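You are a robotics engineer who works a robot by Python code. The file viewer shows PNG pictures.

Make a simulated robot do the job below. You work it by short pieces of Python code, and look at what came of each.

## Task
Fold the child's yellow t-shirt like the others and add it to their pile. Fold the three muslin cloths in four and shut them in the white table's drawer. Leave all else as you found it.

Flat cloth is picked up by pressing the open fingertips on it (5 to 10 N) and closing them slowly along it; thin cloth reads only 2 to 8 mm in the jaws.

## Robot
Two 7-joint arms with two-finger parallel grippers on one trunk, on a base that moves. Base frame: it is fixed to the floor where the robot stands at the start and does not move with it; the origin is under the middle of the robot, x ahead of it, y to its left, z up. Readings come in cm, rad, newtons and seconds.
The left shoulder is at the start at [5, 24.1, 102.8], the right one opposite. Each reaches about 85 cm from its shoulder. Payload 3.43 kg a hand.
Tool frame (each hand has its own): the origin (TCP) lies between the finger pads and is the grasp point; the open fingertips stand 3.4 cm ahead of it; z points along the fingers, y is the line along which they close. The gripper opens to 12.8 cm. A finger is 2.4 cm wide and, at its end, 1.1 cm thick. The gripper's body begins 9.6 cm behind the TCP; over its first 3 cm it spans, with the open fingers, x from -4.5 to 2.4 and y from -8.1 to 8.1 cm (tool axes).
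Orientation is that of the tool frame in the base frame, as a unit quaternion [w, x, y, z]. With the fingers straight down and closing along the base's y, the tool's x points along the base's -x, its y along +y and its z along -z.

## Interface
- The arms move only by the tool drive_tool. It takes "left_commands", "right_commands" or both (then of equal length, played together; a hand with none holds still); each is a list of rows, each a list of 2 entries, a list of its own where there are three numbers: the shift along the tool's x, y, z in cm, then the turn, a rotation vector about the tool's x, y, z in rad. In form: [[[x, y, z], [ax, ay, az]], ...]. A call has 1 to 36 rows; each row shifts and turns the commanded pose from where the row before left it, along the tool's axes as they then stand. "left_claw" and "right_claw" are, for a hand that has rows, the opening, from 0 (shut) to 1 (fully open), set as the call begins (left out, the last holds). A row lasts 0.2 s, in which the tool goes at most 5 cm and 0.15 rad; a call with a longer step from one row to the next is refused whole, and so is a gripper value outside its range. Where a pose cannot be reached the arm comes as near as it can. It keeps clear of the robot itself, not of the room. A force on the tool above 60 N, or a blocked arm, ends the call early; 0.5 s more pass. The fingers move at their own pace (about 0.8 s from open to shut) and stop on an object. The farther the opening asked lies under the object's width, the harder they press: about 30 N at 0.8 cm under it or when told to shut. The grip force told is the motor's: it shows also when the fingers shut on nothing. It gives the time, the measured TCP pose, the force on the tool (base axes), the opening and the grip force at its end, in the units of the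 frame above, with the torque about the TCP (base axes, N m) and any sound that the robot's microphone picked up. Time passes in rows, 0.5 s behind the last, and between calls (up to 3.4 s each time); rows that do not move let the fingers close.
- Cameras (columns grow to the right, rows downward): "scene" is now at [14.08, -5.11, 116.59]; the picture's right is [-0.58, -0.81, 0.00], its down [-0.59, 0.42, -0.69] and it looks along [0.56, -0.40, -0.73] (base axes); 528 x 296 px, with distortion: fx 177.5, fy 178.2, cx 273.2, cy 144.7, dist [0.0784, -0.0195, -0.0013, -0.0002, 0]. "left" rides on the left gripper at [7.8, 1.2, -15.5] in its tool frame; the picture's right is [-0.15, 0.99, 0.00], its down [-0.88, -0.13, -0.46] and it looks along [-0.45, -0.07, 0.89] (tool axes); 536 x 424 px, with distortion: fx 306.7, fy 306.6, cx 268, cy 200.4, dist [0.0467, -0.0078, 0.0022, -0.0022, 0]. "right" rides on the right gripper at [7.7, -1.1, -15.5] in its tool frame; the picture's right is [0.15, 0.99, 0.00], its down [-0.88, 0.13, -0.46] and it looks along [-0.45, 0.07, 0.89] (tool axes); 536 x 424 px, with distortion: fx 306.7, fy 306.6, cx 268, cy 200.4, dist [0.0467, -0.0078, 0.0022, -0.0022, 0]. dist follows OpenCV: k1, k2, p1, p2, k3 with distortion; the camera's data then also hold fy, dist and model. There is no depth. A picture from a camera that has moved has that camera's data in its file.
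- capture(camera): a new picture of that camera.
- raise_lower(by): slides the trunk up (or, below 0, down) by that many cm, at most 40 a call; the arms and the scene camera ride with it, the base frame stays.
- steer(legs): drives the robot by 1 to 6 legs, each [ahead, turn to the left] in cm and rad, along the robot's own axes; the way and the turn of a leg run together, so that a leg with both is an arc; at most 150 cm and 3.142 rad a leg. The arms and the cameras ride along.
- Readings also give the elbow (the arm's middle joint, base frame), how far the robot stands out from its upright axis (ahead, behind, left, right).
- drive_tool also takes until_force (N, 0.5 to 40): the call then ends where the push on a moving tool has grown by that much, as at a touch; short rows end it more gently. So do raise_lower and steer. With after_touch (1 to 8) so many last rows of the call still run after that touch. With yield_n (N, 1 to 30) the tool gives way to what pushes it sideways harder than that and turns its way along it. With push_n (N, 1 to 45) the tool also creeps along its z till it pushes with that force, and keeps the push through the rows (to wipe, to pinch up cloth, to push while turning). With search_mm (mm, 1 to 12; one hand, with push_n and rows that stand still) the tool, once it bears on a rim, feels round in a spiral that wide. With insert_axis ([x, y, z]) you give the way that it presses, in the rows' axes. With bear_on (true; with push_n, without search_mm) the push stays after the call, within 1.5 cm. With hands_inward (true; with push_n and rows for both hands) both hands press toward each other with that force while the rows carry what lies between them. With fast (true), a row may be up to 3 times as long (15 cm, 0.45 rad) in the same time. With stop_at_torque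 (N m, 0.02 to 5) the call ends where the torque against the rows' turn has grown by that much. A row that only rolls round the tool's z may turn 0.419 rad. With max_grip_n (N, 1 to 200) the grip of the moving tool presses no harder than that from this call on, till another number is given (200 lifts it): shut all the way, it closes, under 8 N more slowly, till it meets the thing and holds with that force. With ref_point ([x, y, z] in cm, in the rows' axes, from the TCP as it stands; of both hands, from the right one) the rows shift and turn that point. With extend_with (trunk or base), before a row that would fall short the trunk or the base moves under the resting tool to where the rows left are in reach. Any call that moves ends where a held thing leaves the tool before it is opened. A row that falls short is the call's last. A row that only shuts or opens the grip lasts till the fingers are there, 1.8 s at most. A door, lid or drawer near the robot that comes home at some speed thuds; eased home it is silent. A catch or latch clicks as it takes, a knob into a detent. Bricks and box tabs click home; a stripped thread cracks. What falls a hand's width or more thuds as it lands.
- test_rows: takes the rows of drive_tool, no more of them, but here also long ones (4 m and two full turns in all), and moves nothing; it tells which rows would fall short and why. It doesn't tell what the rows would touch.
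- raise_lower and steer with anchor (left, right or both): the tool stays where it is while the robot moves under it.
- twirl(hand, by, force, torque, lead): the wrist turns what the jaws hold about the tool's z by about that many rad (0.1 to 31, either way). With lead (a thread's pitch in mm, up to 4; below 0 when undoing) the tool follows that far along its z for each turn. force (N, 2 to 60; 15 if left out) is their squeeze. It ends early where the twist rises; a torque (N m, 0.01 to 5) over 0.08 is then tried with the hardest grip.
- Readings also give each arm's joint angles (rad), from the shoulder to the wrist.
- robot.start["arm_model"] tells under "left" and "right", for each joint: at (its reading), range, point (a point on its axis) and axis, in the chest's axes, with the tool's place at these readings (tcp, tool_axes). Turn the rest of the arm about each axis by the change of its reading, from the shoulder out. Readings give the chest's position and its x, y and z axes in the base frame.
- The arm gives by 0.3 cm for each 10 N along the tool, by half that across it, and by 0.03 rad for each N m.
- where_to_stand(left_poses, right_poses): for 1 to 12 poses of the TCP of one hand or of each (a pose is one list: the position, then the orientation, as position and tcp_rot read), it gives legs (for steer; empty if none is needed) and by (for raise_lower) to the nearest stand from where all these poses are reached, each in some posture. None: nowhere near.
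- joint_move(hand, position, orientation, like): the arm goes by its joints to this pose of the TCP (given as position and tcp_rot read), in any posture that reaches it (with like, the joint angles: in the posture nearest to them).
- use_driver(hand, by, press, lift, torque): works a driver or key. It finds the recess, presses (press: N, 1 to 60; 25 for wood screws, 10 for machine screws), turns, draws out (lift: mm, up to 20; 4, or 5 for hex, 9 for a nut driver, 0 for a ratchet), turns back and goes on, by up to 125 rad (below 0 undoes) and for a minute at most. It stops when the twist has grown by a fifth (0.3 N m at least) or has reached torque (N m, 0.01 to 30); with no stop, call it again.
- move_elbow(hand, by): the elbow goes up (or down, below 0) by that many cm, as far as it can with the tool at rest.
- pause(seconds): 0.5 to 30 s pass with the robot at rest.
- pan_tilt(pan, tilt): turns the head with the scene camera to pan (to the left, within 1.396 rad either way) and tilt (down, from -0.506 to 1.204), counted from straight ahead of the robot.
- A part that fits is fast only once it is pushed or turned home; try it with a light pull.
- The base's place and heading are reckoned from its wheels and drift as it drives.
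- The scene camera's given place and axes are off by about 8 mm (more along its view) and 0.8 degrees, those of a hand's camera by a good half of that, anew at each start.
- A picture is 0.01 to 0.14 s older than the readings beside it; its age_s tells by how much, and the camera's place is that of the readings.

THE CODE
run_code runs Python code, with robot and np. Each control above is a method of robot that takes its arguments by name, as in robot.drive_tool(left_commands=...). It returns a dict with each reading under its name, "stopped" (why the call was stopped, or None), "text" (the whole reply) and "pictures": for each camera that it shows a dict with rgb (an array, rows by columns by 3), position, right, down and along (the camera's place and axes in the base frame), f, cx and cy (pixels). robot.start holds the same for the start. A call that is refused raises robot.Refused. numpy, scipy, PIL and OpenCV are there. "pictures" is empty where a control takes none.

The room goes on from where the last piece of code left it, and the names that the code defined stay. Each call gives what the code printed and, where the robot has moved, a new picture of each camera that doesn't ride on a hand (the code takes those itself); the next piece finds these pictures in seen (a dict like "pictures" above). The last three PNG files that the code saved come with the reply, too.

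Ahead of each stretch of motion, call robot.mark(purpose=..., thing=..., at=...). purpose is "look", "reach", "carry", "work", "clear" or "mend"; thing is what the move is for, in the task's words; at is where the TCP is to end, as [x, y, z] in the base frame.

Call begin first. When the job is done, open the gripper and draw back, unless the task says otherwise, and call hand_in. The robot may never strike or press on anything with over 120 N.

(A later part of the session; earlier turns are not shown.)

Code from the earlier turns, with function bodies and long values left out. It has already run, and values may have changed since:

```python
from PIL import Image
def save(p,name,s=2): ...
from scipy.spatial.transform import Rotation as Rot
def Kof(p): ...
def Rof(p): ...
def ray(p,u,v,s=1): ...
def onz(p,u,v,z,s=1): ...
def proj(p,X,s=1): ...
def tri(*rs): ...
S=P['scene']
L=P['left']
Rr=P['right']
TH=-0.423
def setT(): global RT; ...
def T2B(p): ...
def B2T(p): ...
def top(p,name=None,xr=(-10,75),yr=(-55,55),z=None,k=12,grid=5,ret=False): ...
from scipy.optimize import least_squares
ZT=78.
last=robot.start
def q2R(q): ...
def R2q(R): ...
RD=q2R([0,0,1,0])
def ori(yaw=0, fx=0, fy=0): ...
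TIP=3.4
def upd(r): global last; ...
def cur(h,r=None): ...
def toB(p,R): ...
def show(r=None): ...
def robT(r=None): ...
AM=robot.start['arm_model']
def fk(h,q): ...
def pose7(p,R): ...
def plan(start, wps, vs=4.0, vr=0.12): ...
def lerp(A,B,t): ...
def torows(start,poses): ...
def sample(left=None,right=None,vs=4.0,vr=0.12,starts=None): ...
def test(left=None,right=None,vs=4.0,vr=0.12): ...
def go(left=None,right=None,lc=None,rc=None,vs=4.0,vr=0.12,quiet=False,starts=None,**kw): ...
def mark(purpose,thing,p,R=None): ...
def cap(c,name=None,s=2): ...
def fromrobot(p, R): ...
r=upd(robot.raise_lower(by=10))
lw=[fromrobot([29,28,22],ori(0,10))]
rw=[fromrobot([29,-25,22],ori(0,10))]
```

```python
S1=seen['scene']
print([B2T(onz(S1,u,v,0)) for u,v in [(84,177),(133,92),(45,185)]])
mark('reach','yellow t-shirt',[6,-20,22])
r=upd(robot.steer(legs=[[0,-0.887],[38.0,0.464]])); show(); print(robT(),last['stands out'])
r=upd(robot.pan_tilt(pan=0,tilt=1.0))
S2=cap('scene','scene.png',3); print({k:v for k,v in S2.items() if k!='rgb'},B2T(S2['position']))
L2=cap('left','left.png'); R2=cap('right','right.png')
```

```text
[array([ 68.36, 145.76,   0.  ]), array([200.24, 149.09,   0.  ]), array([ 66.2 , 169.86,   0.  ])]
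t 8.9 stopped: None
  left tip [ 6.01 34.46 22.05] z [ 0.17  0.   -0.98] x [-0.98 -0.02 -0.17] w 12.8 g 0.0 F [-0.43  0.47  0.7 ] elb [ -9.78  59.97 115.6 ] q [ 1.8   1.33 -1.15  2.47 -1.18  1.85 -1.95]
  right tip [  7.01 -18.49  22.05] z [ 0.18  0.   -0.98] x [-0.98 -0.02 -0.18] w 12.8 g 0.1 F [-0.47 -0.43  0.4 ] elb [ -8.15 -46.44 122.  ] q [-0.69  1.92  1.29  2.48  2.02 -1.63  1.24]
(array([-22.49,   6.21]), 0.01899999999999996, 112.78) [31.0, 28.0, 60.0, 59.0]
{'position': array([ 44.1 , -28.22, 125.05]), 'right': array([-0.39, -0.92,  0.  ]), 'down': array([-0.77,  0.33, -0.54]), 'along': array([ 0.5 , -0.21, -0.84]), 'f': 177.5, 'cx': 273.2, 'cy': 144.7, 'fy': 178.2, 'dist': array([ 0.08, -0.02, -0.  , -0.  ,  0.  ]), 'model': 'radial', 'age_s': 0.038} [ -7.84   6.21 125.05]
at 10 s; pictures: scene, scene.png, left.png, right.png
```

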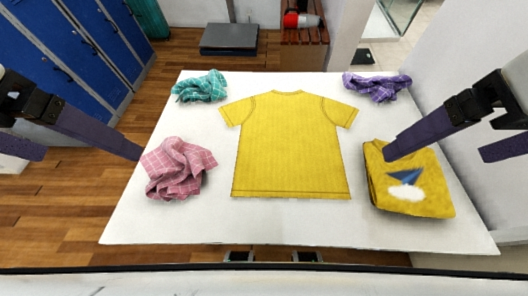

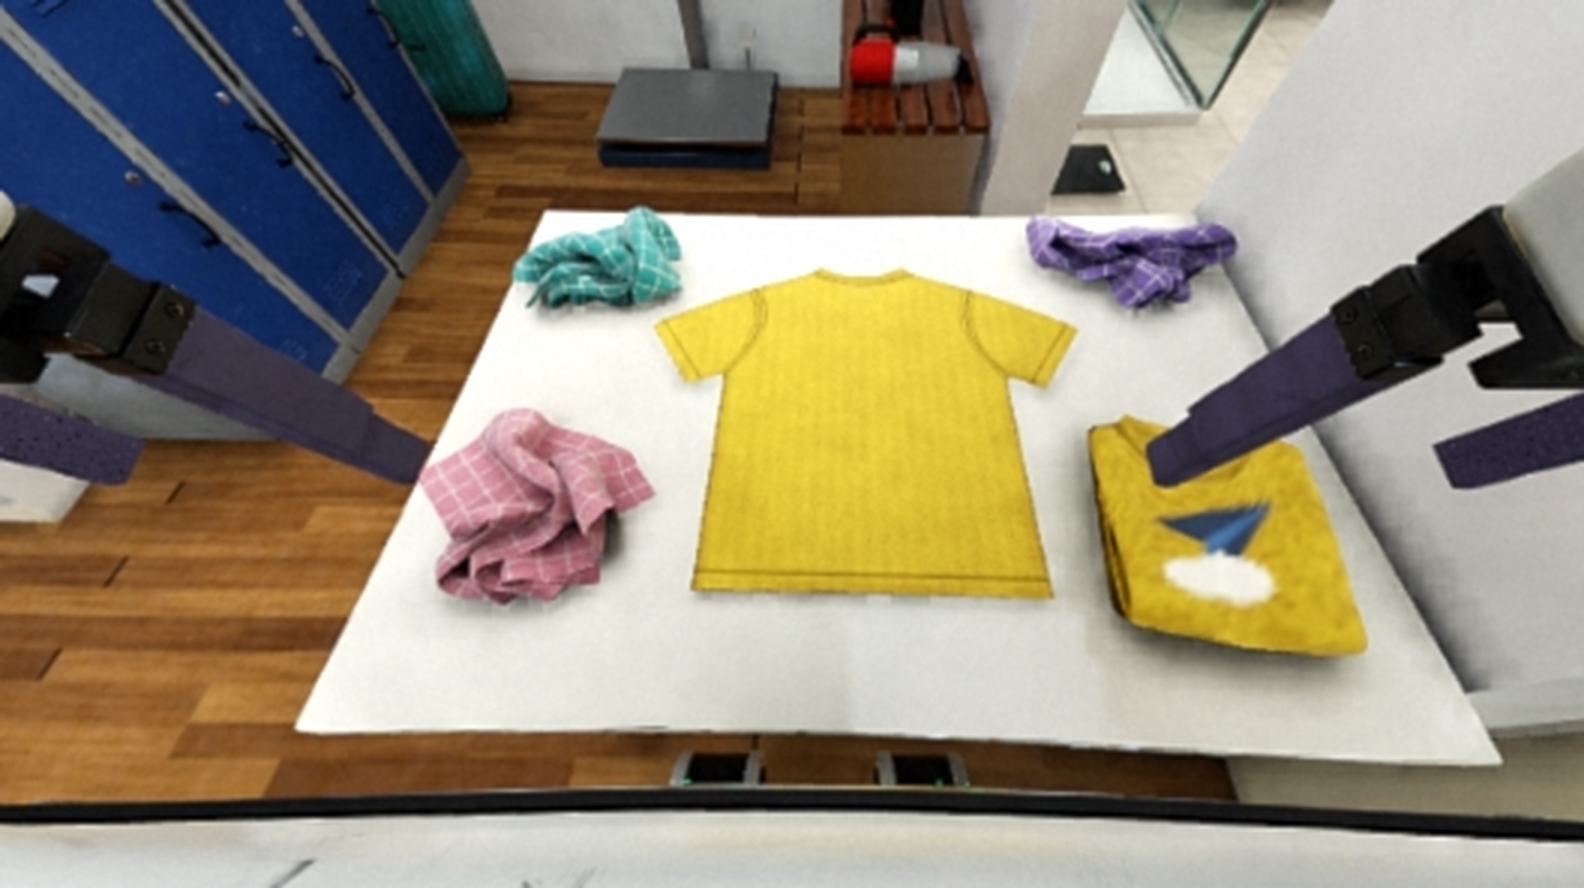

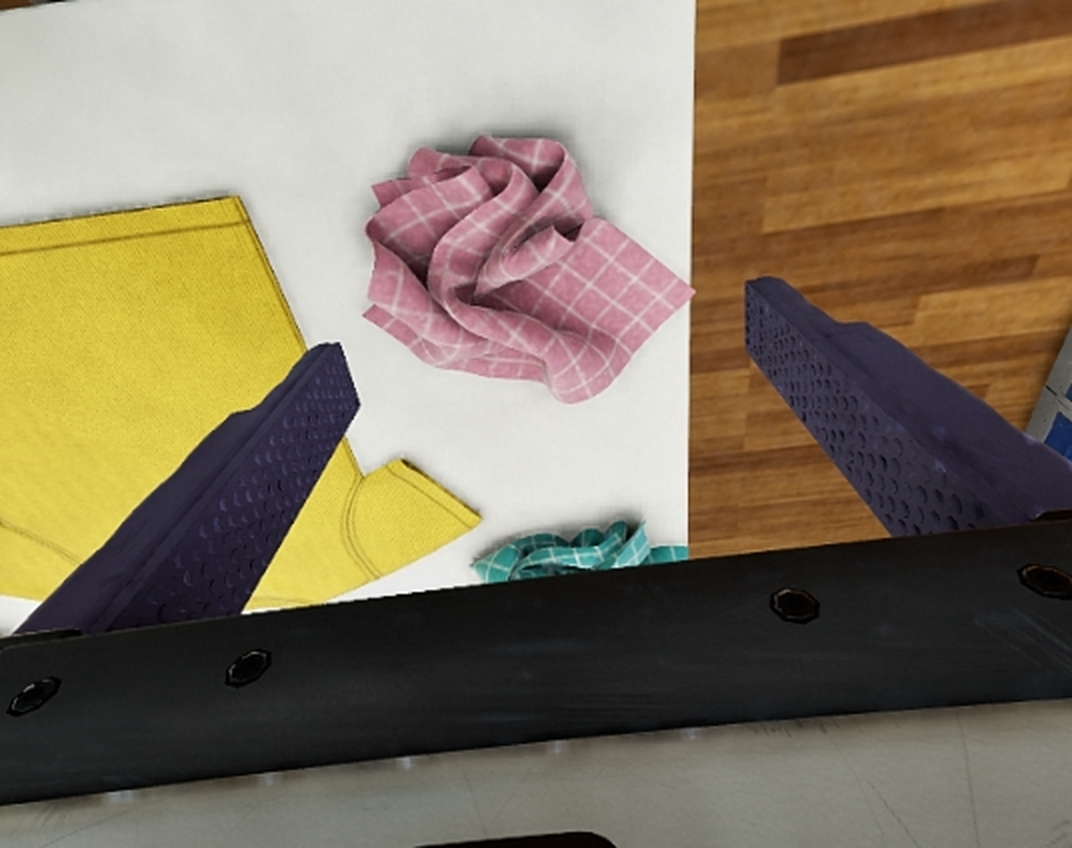

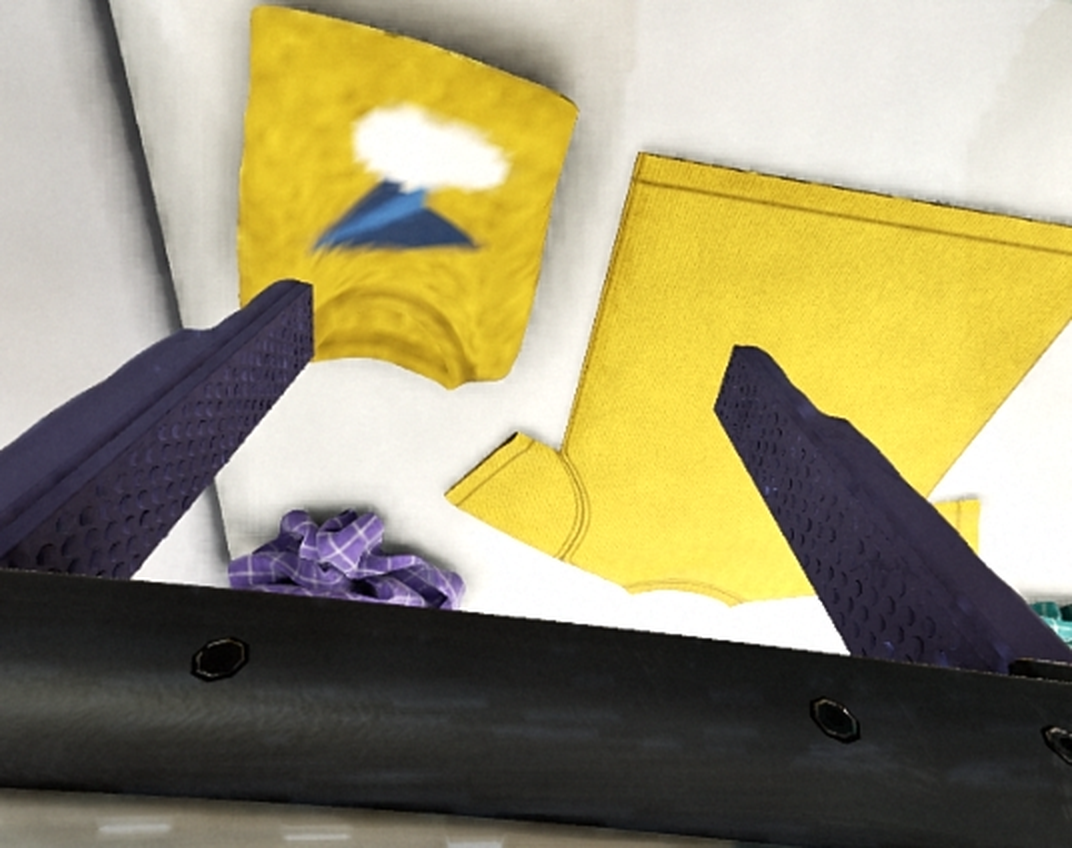

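```python
def TT(*a):
    X,e=tri(*[ray(*k) for k in a]); return B2T(X),e
print('hemL',TT((S2,692,589,3),(L2,239,196,2)))
print('hemR',TT((S2,1053,598,3),(R2,638,153,2)))
print('slvL tip',TT((S2,655,327,3),(L2,482,520,2)))
print('slvL low',TT((S2,686,382,3),(L2,405,459,2),(R2,980,499,2)))
print('pitL',TT((S2,724,372,3),(L2,362,475,2)))
print('slvR tip',TT((S2,1077,328,3),(R2,444,495,2)))
print('slvR low',TT((S2,1047,387,3),(R2,517,432,2)))
print('pitR',TT((S2,1009,377,3),(R2,562,452,2)))
print('neckR',TT((S2,903,268,3),(R2,630,594,2)),'neckL',TT((S2,820,268,3),(R2,735,605,2)))
print('pile nr',TT((S2,1366,650,3),(R2,253,8,2)),'nl',TT((S2,1130,618,3),(R2,577,106,2)),'fl',TT((S2,1090,429,3),(R2,510,377,2)),'collar',TT((S2,1127,415,3),(R2,455,388,2)))
print('plane tip',TT((S2,1158,520,3),(R2,482,247,2)),TT((S2,1272,502,3),(R2,311,249,2)))
print('pink c1',TT((S2,655,492,3),(L2,362,316,2)),'c2',TT((S2,419,478,3),(L2,696,292,2)))
for uv in [(295,729),(1502,764),(544,210),(1195,215)]: print(B2T(onz(S2,*uv,78,3)))
top(S2,'top.png',xr=(-8,68),yr=(-50,50))
Image.fromarray(S2['rgb'][120:235,340:480]).resize((1120,920),Image.LANCZOS).save('c1.png')
```

```text
hemL (array([ 5.56, 17.28, 80.01]), [0.01, 0.01])
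hemR (array([  5.59, -13.11,  79.21]), [0.14, 0.14])
slvL tip (array([36.36, 26.36, 79.17]), [0.16, 0.16])
slvL low (array([27.53, 21.5 , 79.97]), [0.25, 0.14, 0.18])
pitL (array([29.35, 17.48, 79.48]), [0.06, 0.06])
slvR tip (array([ 36.7 , -22.43,  79.1 ]), [0.09, 0.09])
slvR low (array([ 27.81, -17.14,  79.61]), [0.03, 0.03])
pitR (array([ 28.86, -13.26,  80.  ]), [0.01, 0.01])
neckR (array([46.21, -3.08, 79.78]), [0.04, 0.04]) neckL (array([45.44,  7.29, 80.17]), [0.07, 0.07])
pile nr (array([  1.87, -33.82,  81.49]), [0.23, 0.23]) nl (array([  3.29, -17.35,  82.07]), [0.28, 0.28]) fl (array([ 20.55, -18.53,  82.55]), [0.05, 0.05]) collar (array([ 22.07, -22.19,  82.72]), [0.06, 0.06])
plane tip (array([ 11.26, -21.44,  83.02]), [0.06, 0.06]) (array([ 13.48, -31.6 ,  82.41]), [0.05, 0.05])
pink c1 (array([14.37, 22.05, 80.11]), [0.09, 0.09]) c2 (array([16.55, 45.19, 78.26]), [0.04, 0.04])
[-4.19 45.23 78.  ]
[ -4.56 -42.36  78.  ]
[58.45 45.66 78.  ]
[ 58.51 -43.16  78.  ]
at 10 s; pictures: top.png, c1.png
```

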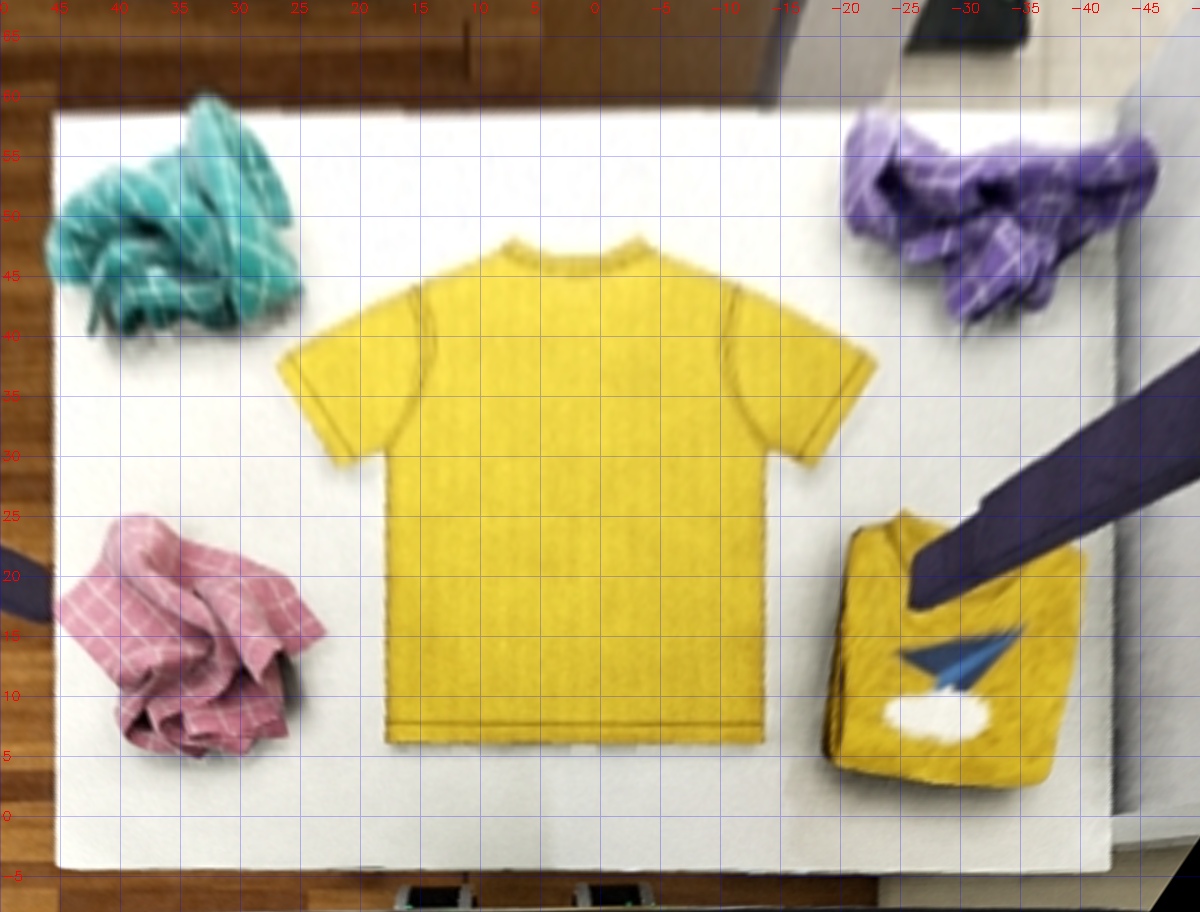

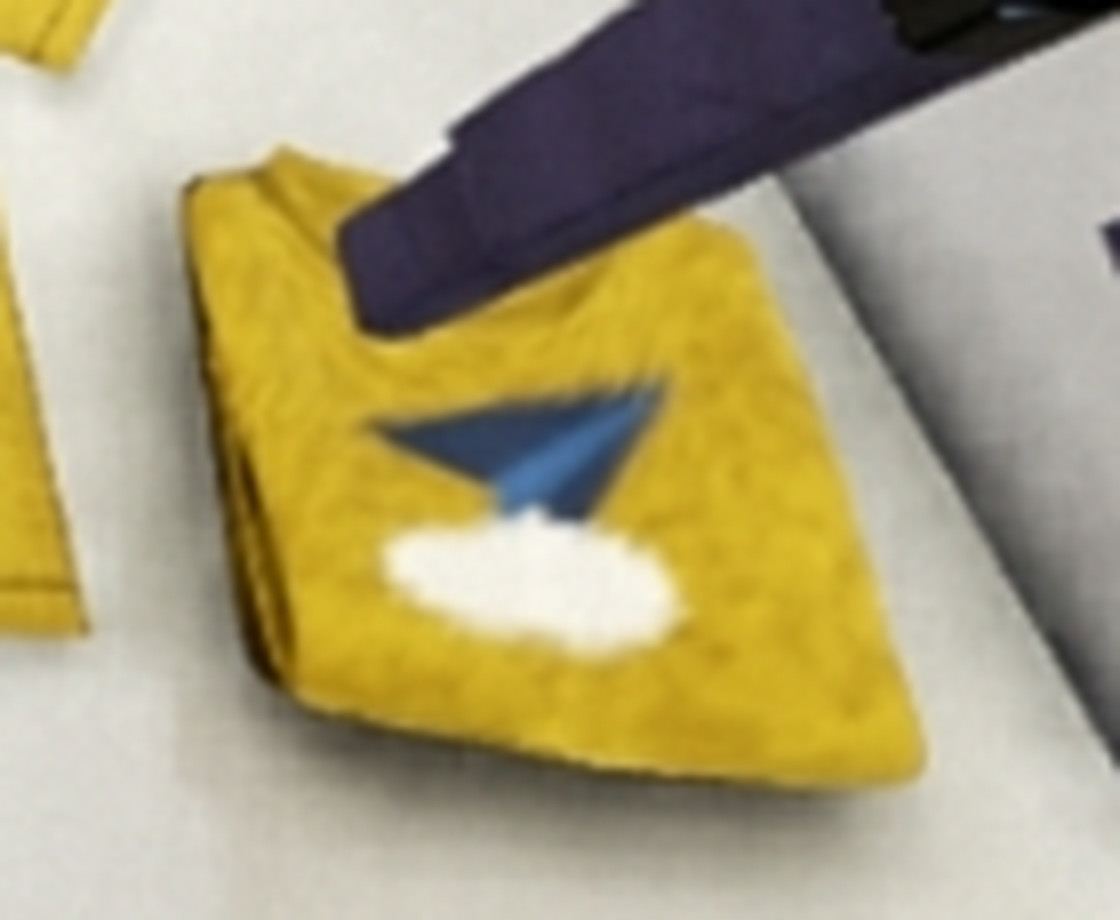

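```python
mark('reach','yellow t-shirt',[7,-10,22])
r=upd(robot.steer(legs=[[-18,-0.52],[0,1.02],[18,-0.55]])); show(); print(robT(),last['stands out'])
S3=cap('scene','scene.png',3); L3=cap('left','left.png'); R3=cap('right','right.png')
```

```text
t 16.5 stopped: None
  left tip [ 6.75 42.17 22.02] z [ 0.17 -0.   -0.98] x [-0.98  0.01 -0.17] w 12.8 g 0.0 F [2.85 1.94 1.5 ] elb [ -8.14  68.27 115.6 ] q [ 1.8   1.33 -1.15  2.47 -1.19  1.85 -1.95]
  right tip [  5.91 -10.77  22.02] z [ 0.18 -0.   -0.98] x [-0.98  0.02 -0.18] w 12.8 g 0.1 F [-0.93 -0.86  0.1 ] elb [-10.28 -38.07 122.  ] q [-0.68  1.92  1.29  2.48  2.02 -1.63  1.23]
(array([-22.59,  14.79]), -0.019000000000000017, 112.78) [31.0, 28.0, 60.0, 59.0]
at 17 s; pictures: scene, scene.png, left.png, right.png
```

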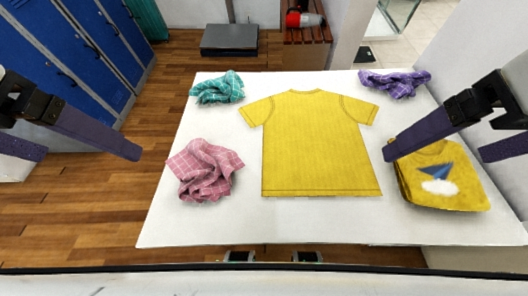

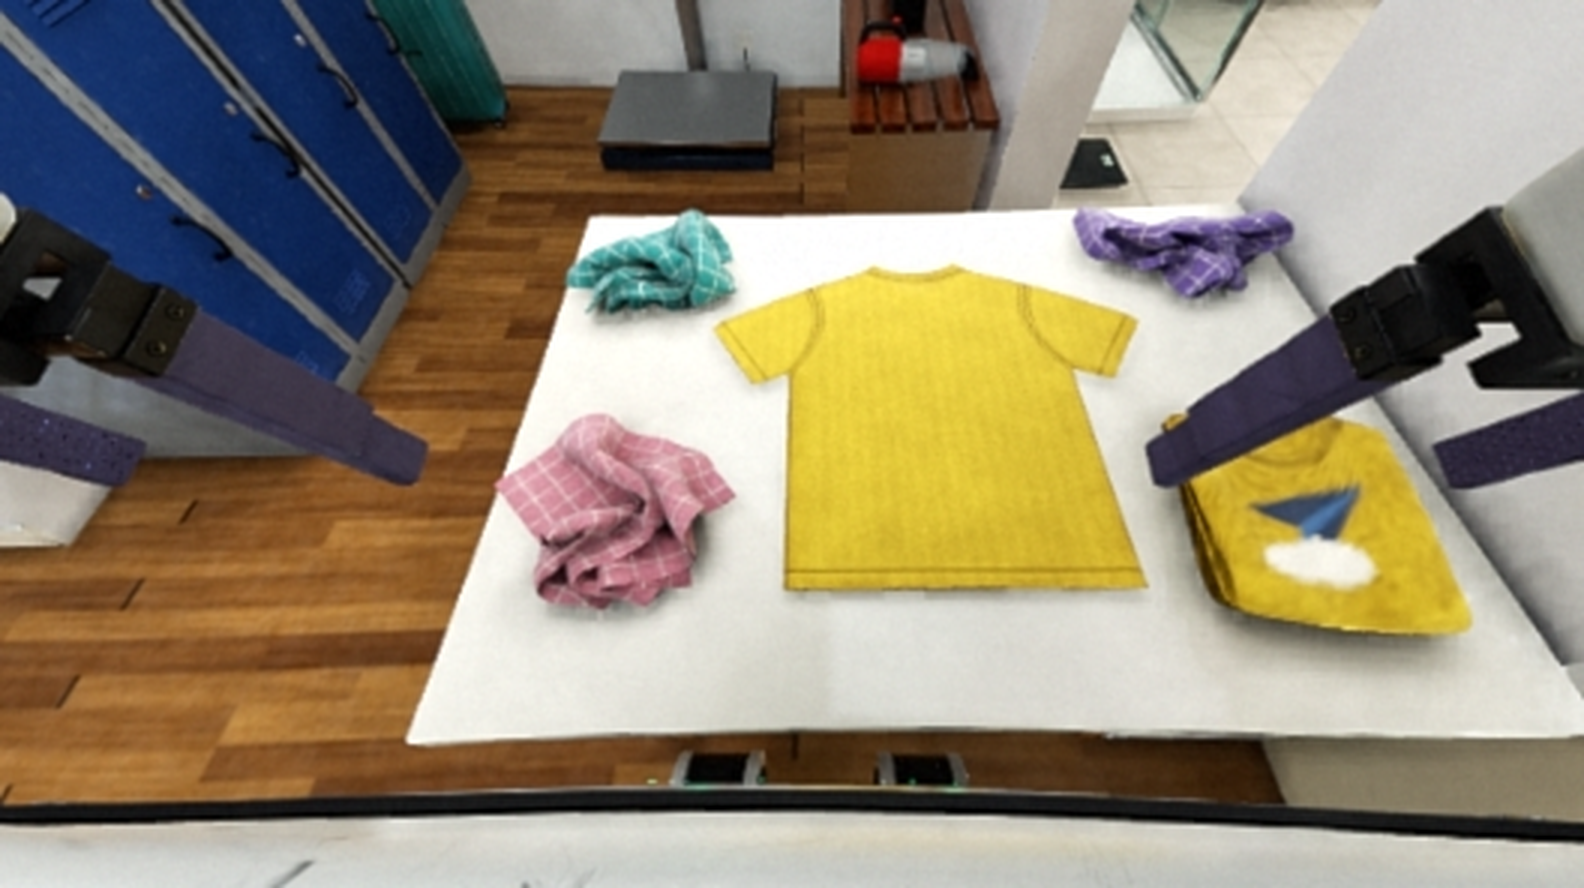

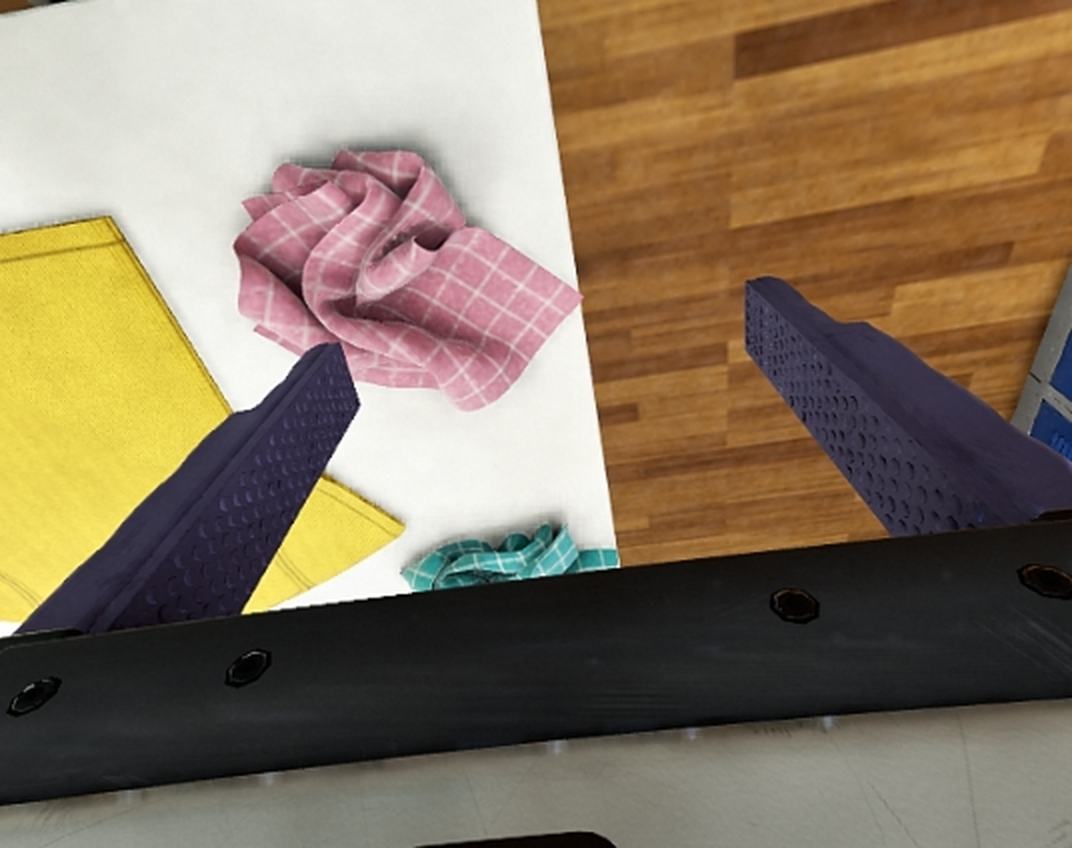

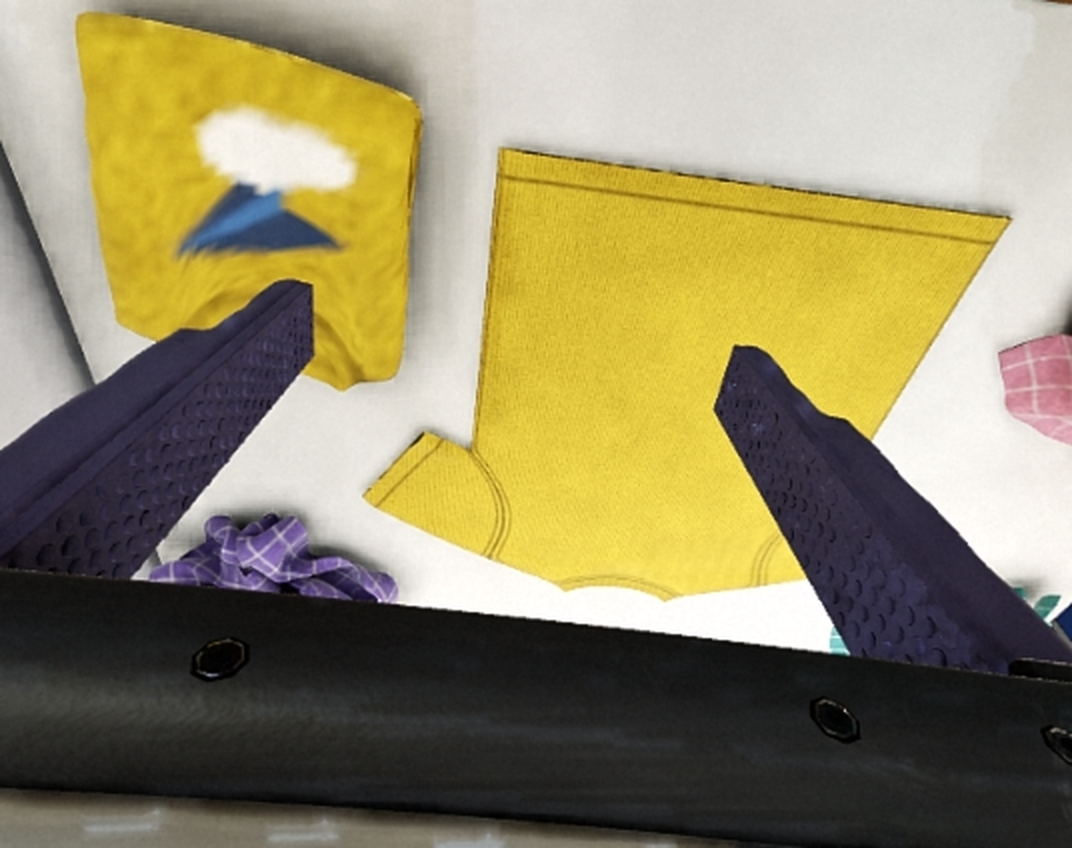

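```python
print('hemL',TT((S3,785,589,3),(L3,109,215,2),(R3,1012,217,2)),TT((L3,109,215,2),(R3,1012,217,2)))
print('hemR',TT((S3,1149,587,3),(R3,500,148,2)))
print('slvL tip',TT((S3,715,327,3),(L3,406,529,2)))
print('slvR tip',TT((S3,1138,319,3),(R3,362,495,2)))
print('slvR low',TT((S3,1116,377,3),(R3,426,432,2)))
print('pitR',TT((S3,1073,367,3),(R3,471,450,2)))
print('neckR',TT((S3,953,264,3),(R3,565,591,2)),'neckL',TT((S3,870,267,3),(R3,667,601,2)))
print('pink c1',TT((S3,736,494,3),(L3,253,329,2),(R3,999,352,2)),'c2',TT((S3,496,485,3),(L3,584,298,2)))
for nm,p,uv in [('hemL',L3,(109,215)),('hemL',R3,(1012,217)),('hemR',R3,(500,148)),('slvL',L3,(406,529)),('slvR',R3,(362,495))]:
    print(nm,B2T(onz(p,*uv,79.3,2)))
ZT=79.
top(S3,'top.png',xr=(-8,68),yr=(-50,50))
test(left=[([7,17,0],ori(0,10)),([7,4,0],ori(0,10))],right=[([20,5,15],ori(0,20)),([35,25,0],ori(0,25)),([35,-4,0],ori(0,25))])
test(right=[([7,17,0],ori(0,10)),([7,4,0],ori(0,10))],left=[([35,25,0],ori(0,25)),([35,-4,0],ori(0,25))])
```

```text
hemL (array([ 5.35, 17.24, 80.17]), [0.1, 0.17, 0.26]) (array([ 5.3 , 17.27, 80.15]), [0.21, 0.21])
hemR (array([  5.49, -13.51,  79.19]), [0.18, 0.18])
slvL tip (array([36.56, 26.02, 79.27]), [0.1, 0.1])
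slvR tip (array([ 36.69, -23.08,  78.88]), [0.1, 0.1])
slvR low (array([ 27.56, -17.41,  79.87]), [0.06, 0.06])
pitR (array([ 29.56, -13.76,  79.22]), [0.07, 0.07])
neckR (array([46.46, -3.19, 79.52]), [0.07, 0.07]) neckL (array([46.5 ,  7.23, 79.34]), [0.13, 0.13])
pink c1 (array([14.24, 21.97, 80.09]), [0.14, 0.03, 0.17]) c2 (array([16.22, 44.59, 79.23]), [0.04, 0.04])
hemL [ 5.75 16.63 79.3 ]
hemL [ 5.32 17.89 79.3 ]
hemR [  5.28 -13.51  79.3 ]
slvL [36.67 26.01 79.3 ]
slvR [ 36.09 -22.92  79.3 ]
20 rows: left hand would fall short: row 2, 3, 4, 5, 7 (row 2: joint 4 at its end (1 is at the shoulder); short by 1.2 cm and 0.0 rad; another posture of the arm reaches the last pose; with extend_with the robot looks for a place from which the rows are in reach)
right hand would fall short: row 6, 7, 8, 9, 10, 11, 12, 13 (row 6: joint 1, 2 at its end (1 is at the shoulder); short by 3.1 cm and 0.017 rad; another posture of the arm reaches the last pose; with extend_with the robot looks for a place from which the rows are in reach)
17 rows: left hand would fall short: row 17 (row 17: the arm would meet the robot's body; short by 4.0 cm and 0.0 rad; no clear posture reaches the last pose from here; it does with the tool turned by [-0.209, 0.105, -0.105] rad about the base axes; with extend_with the robot looks for a place from which the rows are in reach)
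right hand would fall short: row 2, 6, 7, 8, 9, 10, 13, 14, 15, 16, 17 (row 2: joint 4 at its end (1 is at the shoulder); short by 2.4 cm and 0.0 rad; another posture of the arm reaches the last pose; with extend_with the robot looks for a place from which the rows are in reach)
at 17 s; pictures: scene, top.png
```

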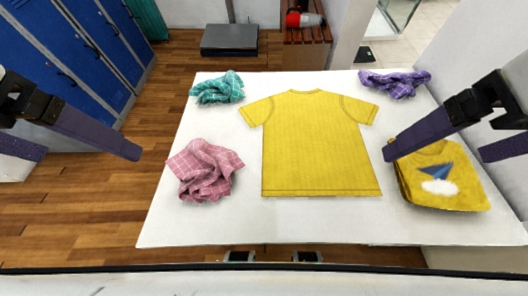

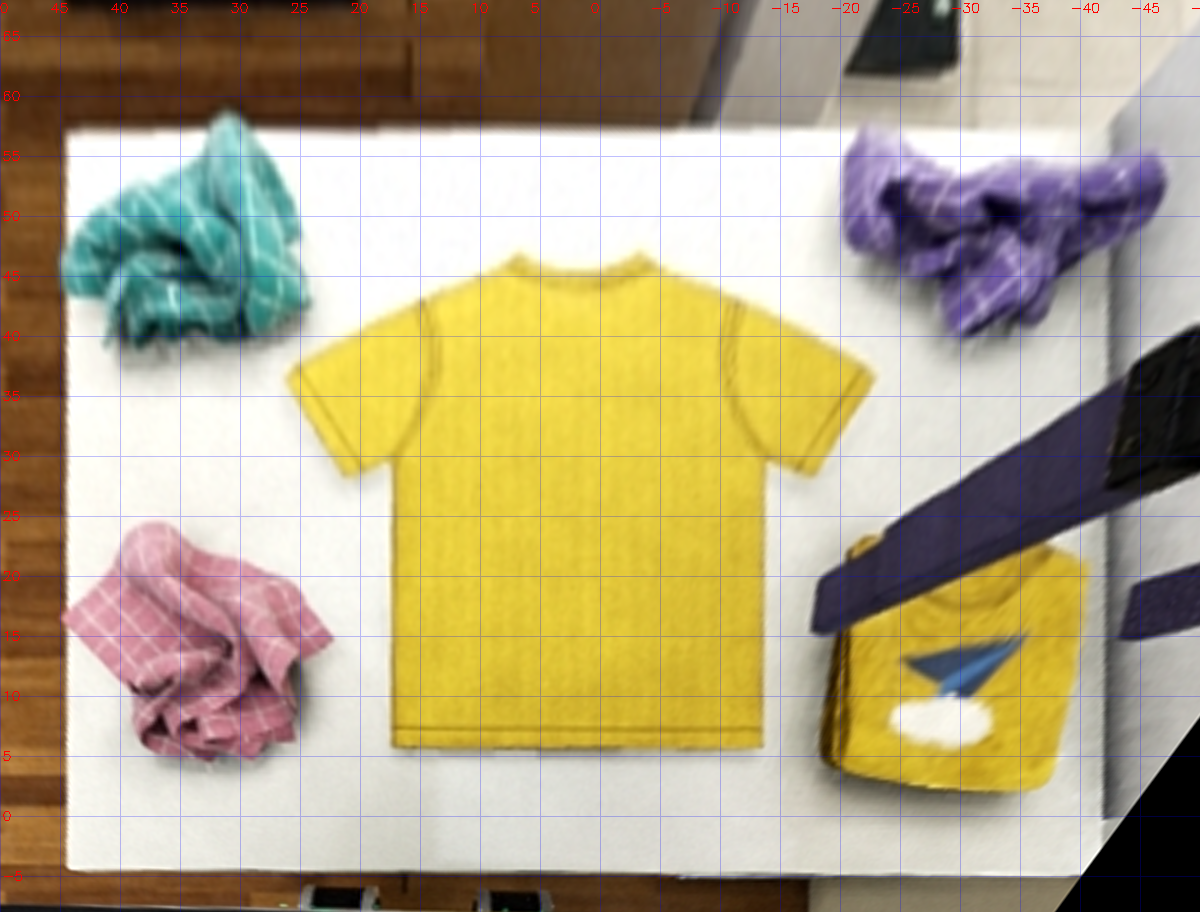

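```python
ZT=79.2
def chest(r=None):
    r=r or last; return np.array(r['chest position'],float),np.array(r['chest axes'],float).T
def fkT(h,q):
    c,A=chest(); p,R,pts=fk(h,q)
    R=Rot.from_euler('z',-TH)*Rot.from_matrix(A@R); tip=B2T(c+A@p)+R.apply([0,0,TIP])-[0,0,ZT]
    return tip,R,[B2T(c+A@x)-[0,0,ZT] for x in pts]
def ik(h,p,R,q0,ez=None):
    lo,hi=np.array(AM[h]['range']).T
    def f(q):
        t,Rq,pts=fkT(h,q)
        e=[*(t-p),*(20*(Rq.inv()*R).as_rotvec()),*(0.02*(q-q0))]
        if ez is not None: e.append(0.1*(pts[3][2]-ez))
        return e
    s=least_squares(f,np.clip(q0,lo+1e-3,hi-1e-3),bounds=(lo,hi))
    return s.x,np.linalg.norm(s.fun[:6])
print(fkT('right',last['right_joint angles'])[0],cur('right')[0])
q0=np.array(last['right_joint angles'])
for tgt,R in [([30,15,14],ori(0,18)),([20,-5,20],ori(0,15))]:
  for ez in (30,36,42):
    q,e=ik('right',np.array(tgt),R,np.array([1.8,0.4,-1.5,1.0,1.7,-1.3,0.8]),ez)
    print(tgt,ez,q,round(e,2))
    for t in np.linspace(0,1,7):
        a,Ra,pts=fkT('right',q0*(1-t)+q*t); print('    ',a,Ra.apply([0,0,1]),pts[3])
```

```text
[  5.89 -10.77  20.81] [  5.91 -10.77  20.82]
[30, 15, 14] 30 [ 1.43  0.12 -1.2   1.51  1.09 -1.82  1.23] 0.0
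     [  5.89 -10.77  20.81] [ 0.17 -0.   -0.98] [-10.25 -38.13  42.83]
     [ 10.91 -18.11  21.34] [ 0.27  0.11 -0.96] [-16.35 -40.44  36.05]
     [ 14.78 -21.05  17.55] [ 0.3   0.28 -0.91] [-16.62 -39.81  26.81]
     [ 19.89 -16.04  12.5 ] [ 0.25  0.45 -0.86] [-10.75 -36.14  19.31]
     [24.81 -4.65 10.25] [ 0.13  0.5  -0.86] [ -1.23 -29.76  17.07]
     [27.52  7.41 11.03] [ 0.09  0.34 -0.94] [  7.85 -21.4   21.2 ]
     [30. 15. 14.] [ 0.31  0.   -0.95] [ 12.7  -12.02  30.  ]
[30, 15, 14] 36 [ 1.64  0.17 -1.47  1.51  1.33 -1.61  1.31] 0.0
     [  5.89 -10.77  20.81] [ 0.17 -0.   -0.98] [-10.25 -38.13  42.83]
     [ 10.64 -16.8   21.29] [ 0.25  0.15 -0.96] [-16.32 -40.42  36.3 ]
     [ 14.95 -18.02  18.22] [ 0.29  0.37 -0.88] [-16.11 -39.89  27.31]
     [ 20.26 -11.5   14.61] [ 0.23  0.55 -0.8 ] [ -9.51 -36.42  20.59]
     [24.32  0.44 13.25] [ 0.1   0.59 -0.8 ] [  0.45 -30.34  19.81]
     [26.1  11.18 12.95] [ 0.06  0.39 -0.92] [  9.13 -22.37  25.74]
     [30. 15. 14.] [ 0.31  0.   -0.95] [ 12.67 -13.45  36.  ]
[30, 15, 14] 42 [ 1.86  0.17 -1.74  1.51  1.55 -1.39  1.34] 0.0
     [  5.89 -10.77  20.81] [ 0.17 -0.   -0.98] [-10.25 -38.13  42.83]
     [ 10.41 -15.5   21.26] [ 0.24  0.2  -0.95] [-16.38 -40.42  36.27]
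     [ 15.11 -14.85  18.99] [ 0.27  0.47 -0.84] [-15.58 -39.84  27.28]
     [20.29 -6.51 16.89] [ 0.19  0.66 -0.72] [ -8.03 -36.26  21.34]
     [22.99  6.2  16.2 ] [ 0.04  0.67 -0.74] [  2.36 -30.06  22.31]
     [23.89 15.44 14.35] [ 0.02  0.44 -0.9 ] [ 10.19 -22.05  30.33]
     [30. 15. 14.] [ 0.31  0.   -0.95] [ 11.61 -13.24  42.  ]
[20, -5, 20] 30 [ 1.41  0.75 -0.93  2.1   1.47 -2.01  1.22] 0.02
     [  5.89 -10.77  20.81] [ 0.17 -0.   -0.98] [-10.25 -38.13  42.83]
     [  7.89 -16.58  21.4 ] [ 0.22  0.01 -0.97] [-15.33 -39.96  39.15]
     [  9.25 -19.24  20.21] [ 0.24  0.09 -0.97] [-16.86 -40.56  33.37]
     [ 11.41 -18.14  18.33] [ 0.24  0.19 -0.95] [-14.26 -39.81  27.83]
     [ 14.38 -14.06  17.33] [ 0.21  0.25 -0.95] [ -8.33 -37.7   24.82]
     [17.32 -8.93 17.91] [ 0.19  0.19 -0.96] [ -1.02 -34.32  25.83]
     [20.   -5.   19.99] [ 0.26  0.   -0.97] [  5.27 -29.89  31.04]
[20, -5, 20] 36 [ 1.65  0.84 -1.22  2.1   1.58 -1.82  1.23] 0.0
     [  5.89 -10.77  20.81] [ 0.17 -0.   -0.98] [-10.25 -38.13  42.83]
     [  7.88 -15.87  21.35] [ 0.22  0.03 -0.97] [-15.37 -39.87  39.62]
     [  9.5  -17.72  20.37] [ 0.25  0.13 -0.96] [-16.83 -40.55  34.26]
     [ 11.88 -15.91  18.92] [ 0.24  0.25 -0.94] [-14.09 -40.04  29.33]
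     [ 14.71 -11.54  18.26] [ 0.21  0.3  -0.93] [ -8.19 -38.31  27.3 ]
     [17.31 -6.99 18.63] [ 0.19  0.22 -0.95] [ -1.43 -35.46  29.56]
     [20. -5. 20.] [ 0.26  0.   -0.97] [  3.56 -31.7   36.  ]
[20, -5, 20] 42 [ 1.98  0.87 -1.6   2.1   1.7  -1.59  1.21] 0.0
     [  5.89 -10.77  20.81] [ 0.17 -0.   -0.98] [-10.25 -38.13  42.83]
     [  7.85 -15.08  21.27] [ 0.22  0.06 -0.97] [-15.59 -39.84  39.86]
     [  9.77 -15.75  20.46] [ 0.25  0.2  -0.95] [-16.85 -40.54  34.6 ]
     [ 12.35 -12.67  19.53] [ 0.24  0.34 -0.91] [-13.58 -40.08  30.25]
     [14.87 -7.64 19.25] [ 0.2   0.38 -0.9 ] [ -7.44 -38.45  29.6 ]
     [17.02 -3.93 19.24] [ 0.18  0.27 -0.94] [ -1.46 -35.78  33.82]
     [20. -5. 20.] [ 0.26 -0.   -0.97] [  1.24 -32.36  42.  ]
at 17 s; pictures: none, as the robot has not moved
```

```python
mark('reach','yellow t-shirt',[35,23,0],ori(0,18))
p,R=np.array([31,17,16.]),ori(0,18)
q,e=ik('right',p,R,np.array([1.8,0.3,-1.6,1.3,1.5,-1.4,1.2]),39); print(q,e)
a,b=toB(p,R)
r=upd(robot.joint_move(hand='right',position=list(map(float,a)),orientation=list(map(float,R2q(b))),like=list(map(float,q)))); show()
lw=[([10,26,14],ori(0,4)),([7.2,15.1,6],ori(0,0))]; rw=[([34,21,10],ori(0,18)),([36,23,6],ori(0,18))]
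test(lw+[([7.2,15.1,0],ori(0,0)),([7.2,11,4],ori(0,0,15)),([7.2,7,2],ori(0,0,30))],rw+[([36,23,0],ori(0,18)),([36,10,11],ori(0,18,15)),([36,-1,2],ori(0,18,30))])
```

```text
[ 1.74  0.1  -1.54  1.4   1.43 -1.56  1.28] 7.655691637198582e-06
t 21.5 stopped: None
  left tip [ 6.78 42.2  20.79] z [ 0.17 -0.   -0.98] x [-0.98  0.01 -0.17] w 12.8 g 0.0 F [ 0.62 -1.14  0.4 ] elb [ -8.14  68.27 115.7 ] q [ 1.81  1.34 -1.16  2.47 -1.19  1.85 -1.95]
  right tip [31.   17.02 15.99] z [ 0.31  0.   -0.95] x [-0.95  0.01 -0.31] w 12.8 g 0.1 F [-1.52 -1.01  0.2 ] elb [ 12.52 -11.25 118.2 ] q [ 1.74  0.1  -1.54  1.4   1.43 -1.56  1.28]
18 rows: left hand would fall short: row 17, 18 (row 17: the arm would meet the robot's body; short by 0.7 cm and 0.035 rad; no clear posture reaches the last pose from here; it does with the tool turned by [-0.244, 0.105, 0.0] rad about the base axes; with extend_with the robot looks for a place from which the rows are in reach)
at 22 s; pictures: scene
```

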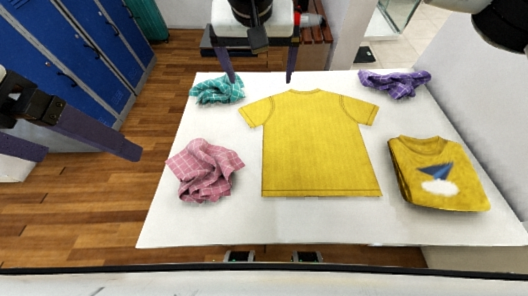

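```python
S4=cap('scene'); R4=cap('right','right.png')
print('left alone'); 
test(lw+[([7.2,15.1,0],ori(0,0)),([7.2,11,4],ori(0,0,15)),([7.2,7,2],ori(0,0,30))])
for fx,fy in [(0,20),(-10,30),(-15,30)]:
    print(fx,fy)
    test([([10,26,14],ori(0,4)),([7.2,15.1,6],ori(0,fx)),([7.2,15.1,0],ori(0,fx)),([7.2,11,4],ori(0,fx,fy/2)),([7.2,7,2],ori(0,fx,fy))],rw+[([36,23,0],ori(0,18)),([36,10,11],ori(0,18,15)),([36,-1,2],ori(0,18,30))])
print('right fold')
for fx in (0,-10,-20):
    test([([10,26,14],ori(0,4)),([7.2,5,8],ori(0,fx)),([7.2,-11.5,0],ori(0,fx)),([7.2,-7,4],ori(0,fx,-15)),([7.2,-3,2],ori(0,fx,-30))],[([34,0,14],ori(0,18)),([36,-20,6],ori(0,10)),([36,-20,0],ori(0,10)),([36,-7,11],ori(0,10,-15)),([36,5,2],ori(0,10,-30))])
```

```text
left alone
14 rows: left hand would fall short: row 14 (row 14: the arm would meet the robot's body; short by 2.1 cm and 0.105 rad; no clear posture reaches the last pose from here; it does with the tool turned by [-0.244, 0.105, 0.0] rad about the base axes; with extend_with the robot looks for a place from which the rows are in reach)
0 20
18 rows: every row is in reach
-10 30
18 rows: left hand would fall short: row 17, 18 (row 17: the arm would meet the robot's body; short by 0.5 cm and 0.017 rad; no clear posture reaches the last pose from here; it does with the tool turned by [-0.244, 0.087, 0.035] rad about the base axes; with extend_with the robot looks for a place from which the rows are in reach)
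-15 30
18 rows: left hand would fall short: row 17, 18 (row 17: the arm would meet the robot's body; short by 0.5 cm and 0.017 rad; no clear posture reaches the last pose from here; it does with the tool turned by [-0.244, 0.087, 0.07] rad about the base axes; with extend_with the robot looks for a place from which the rows are in reach)
right fold
23 rows: left hand would fall short: row 13, 14, 15 (row 13: the arm would meet the robot's body; short by 3.1 cm and 0.0 rad; another posture of the arm reaches the last pose; with extend_with the robot looks for a place from which the rows are in reach)
23 rows: left hand would fall short: row 13, 14, 15 (row 13: the arm would meet the robot's body; short by 2.9 cm and 0.0 rad; another posture of the arm reaches the last pose; with extend_with the robot looks for a place from which the rows are in reach)
23 rows: left hand would fall short: row 13, 14, 15 (row 13: the arm would meet the robot's body; short by 3.4 cm and 0.0 rad; another posture of the arm reaches the last pose; with extend_with the robot looks for a place from which the rows are in reach)
at 22 s; pictures: scene, right.png
```

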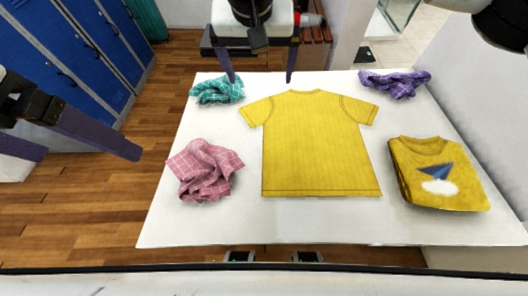

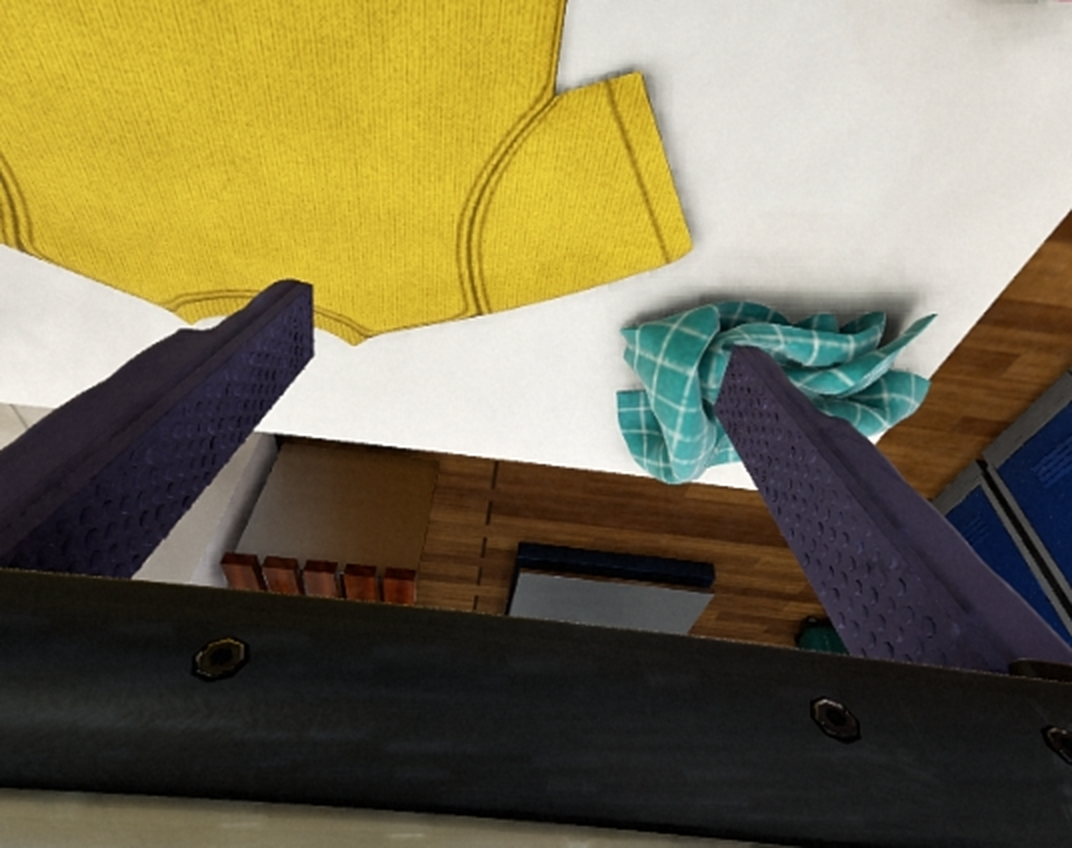

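```python
def pt(p,u,v,h=0.2,s=2):
    q=B2T(onz(p,u,v,ZT+h,s)); return q[:2]
print(pt(R4,692,249),pt(R4,640,72),pt(R4,556,96),pt(R4,357,345))
mark('reach','yellow t-shirt',[7.2,15.1,0])
lw=[([9,27,14],ori(0,4)),([7.2,15.1,3],ori(0,0))]; rw=[([34.5,21,10],ori(0,18)),([36,23,3.5],ori(0,18))]
go(lw,rw,lc=3.2,rc=3.2)
L5=cap('left','left.png'); R5=cap('right','right.png')
```

```text
[35.21 25.94] [26.67 20.68] [28.27 16.98] [45.79  6.26]
t 23.9 stopped: None
  left tip [ 7.25 15.06  3.  ] z [ 0.  0. -1.] x [-1. -0. -0.] w 3.22 g 0.0 F [ 0.47  0.43 -2.3 ] elb [ 13.18  44.54 109.6 ] q [ 1.47  0.27 -1.6   2.09 -1.69  1.57 -1.3 ]
  right tip [36.05 23.    3.49] z [ 0.31 -0.01 -0.95] x [-0.95 -0.   -0.31] w 3.22 g 0.0 F [-1.06 -0.81  0.6 ] elb [ 12.21  -2.51 111.2 ] q [ 1.53 -0.18 -1.67  0.93  1.3  -1.34  1.14]
   ["left joints allow a turn about the tool's z of: [1.571, -4.363]", "right joints allow a turn about the tool's z of: [1.92, -4.014]"]
at 24 s; pictures: scene, left.png, right.png
```

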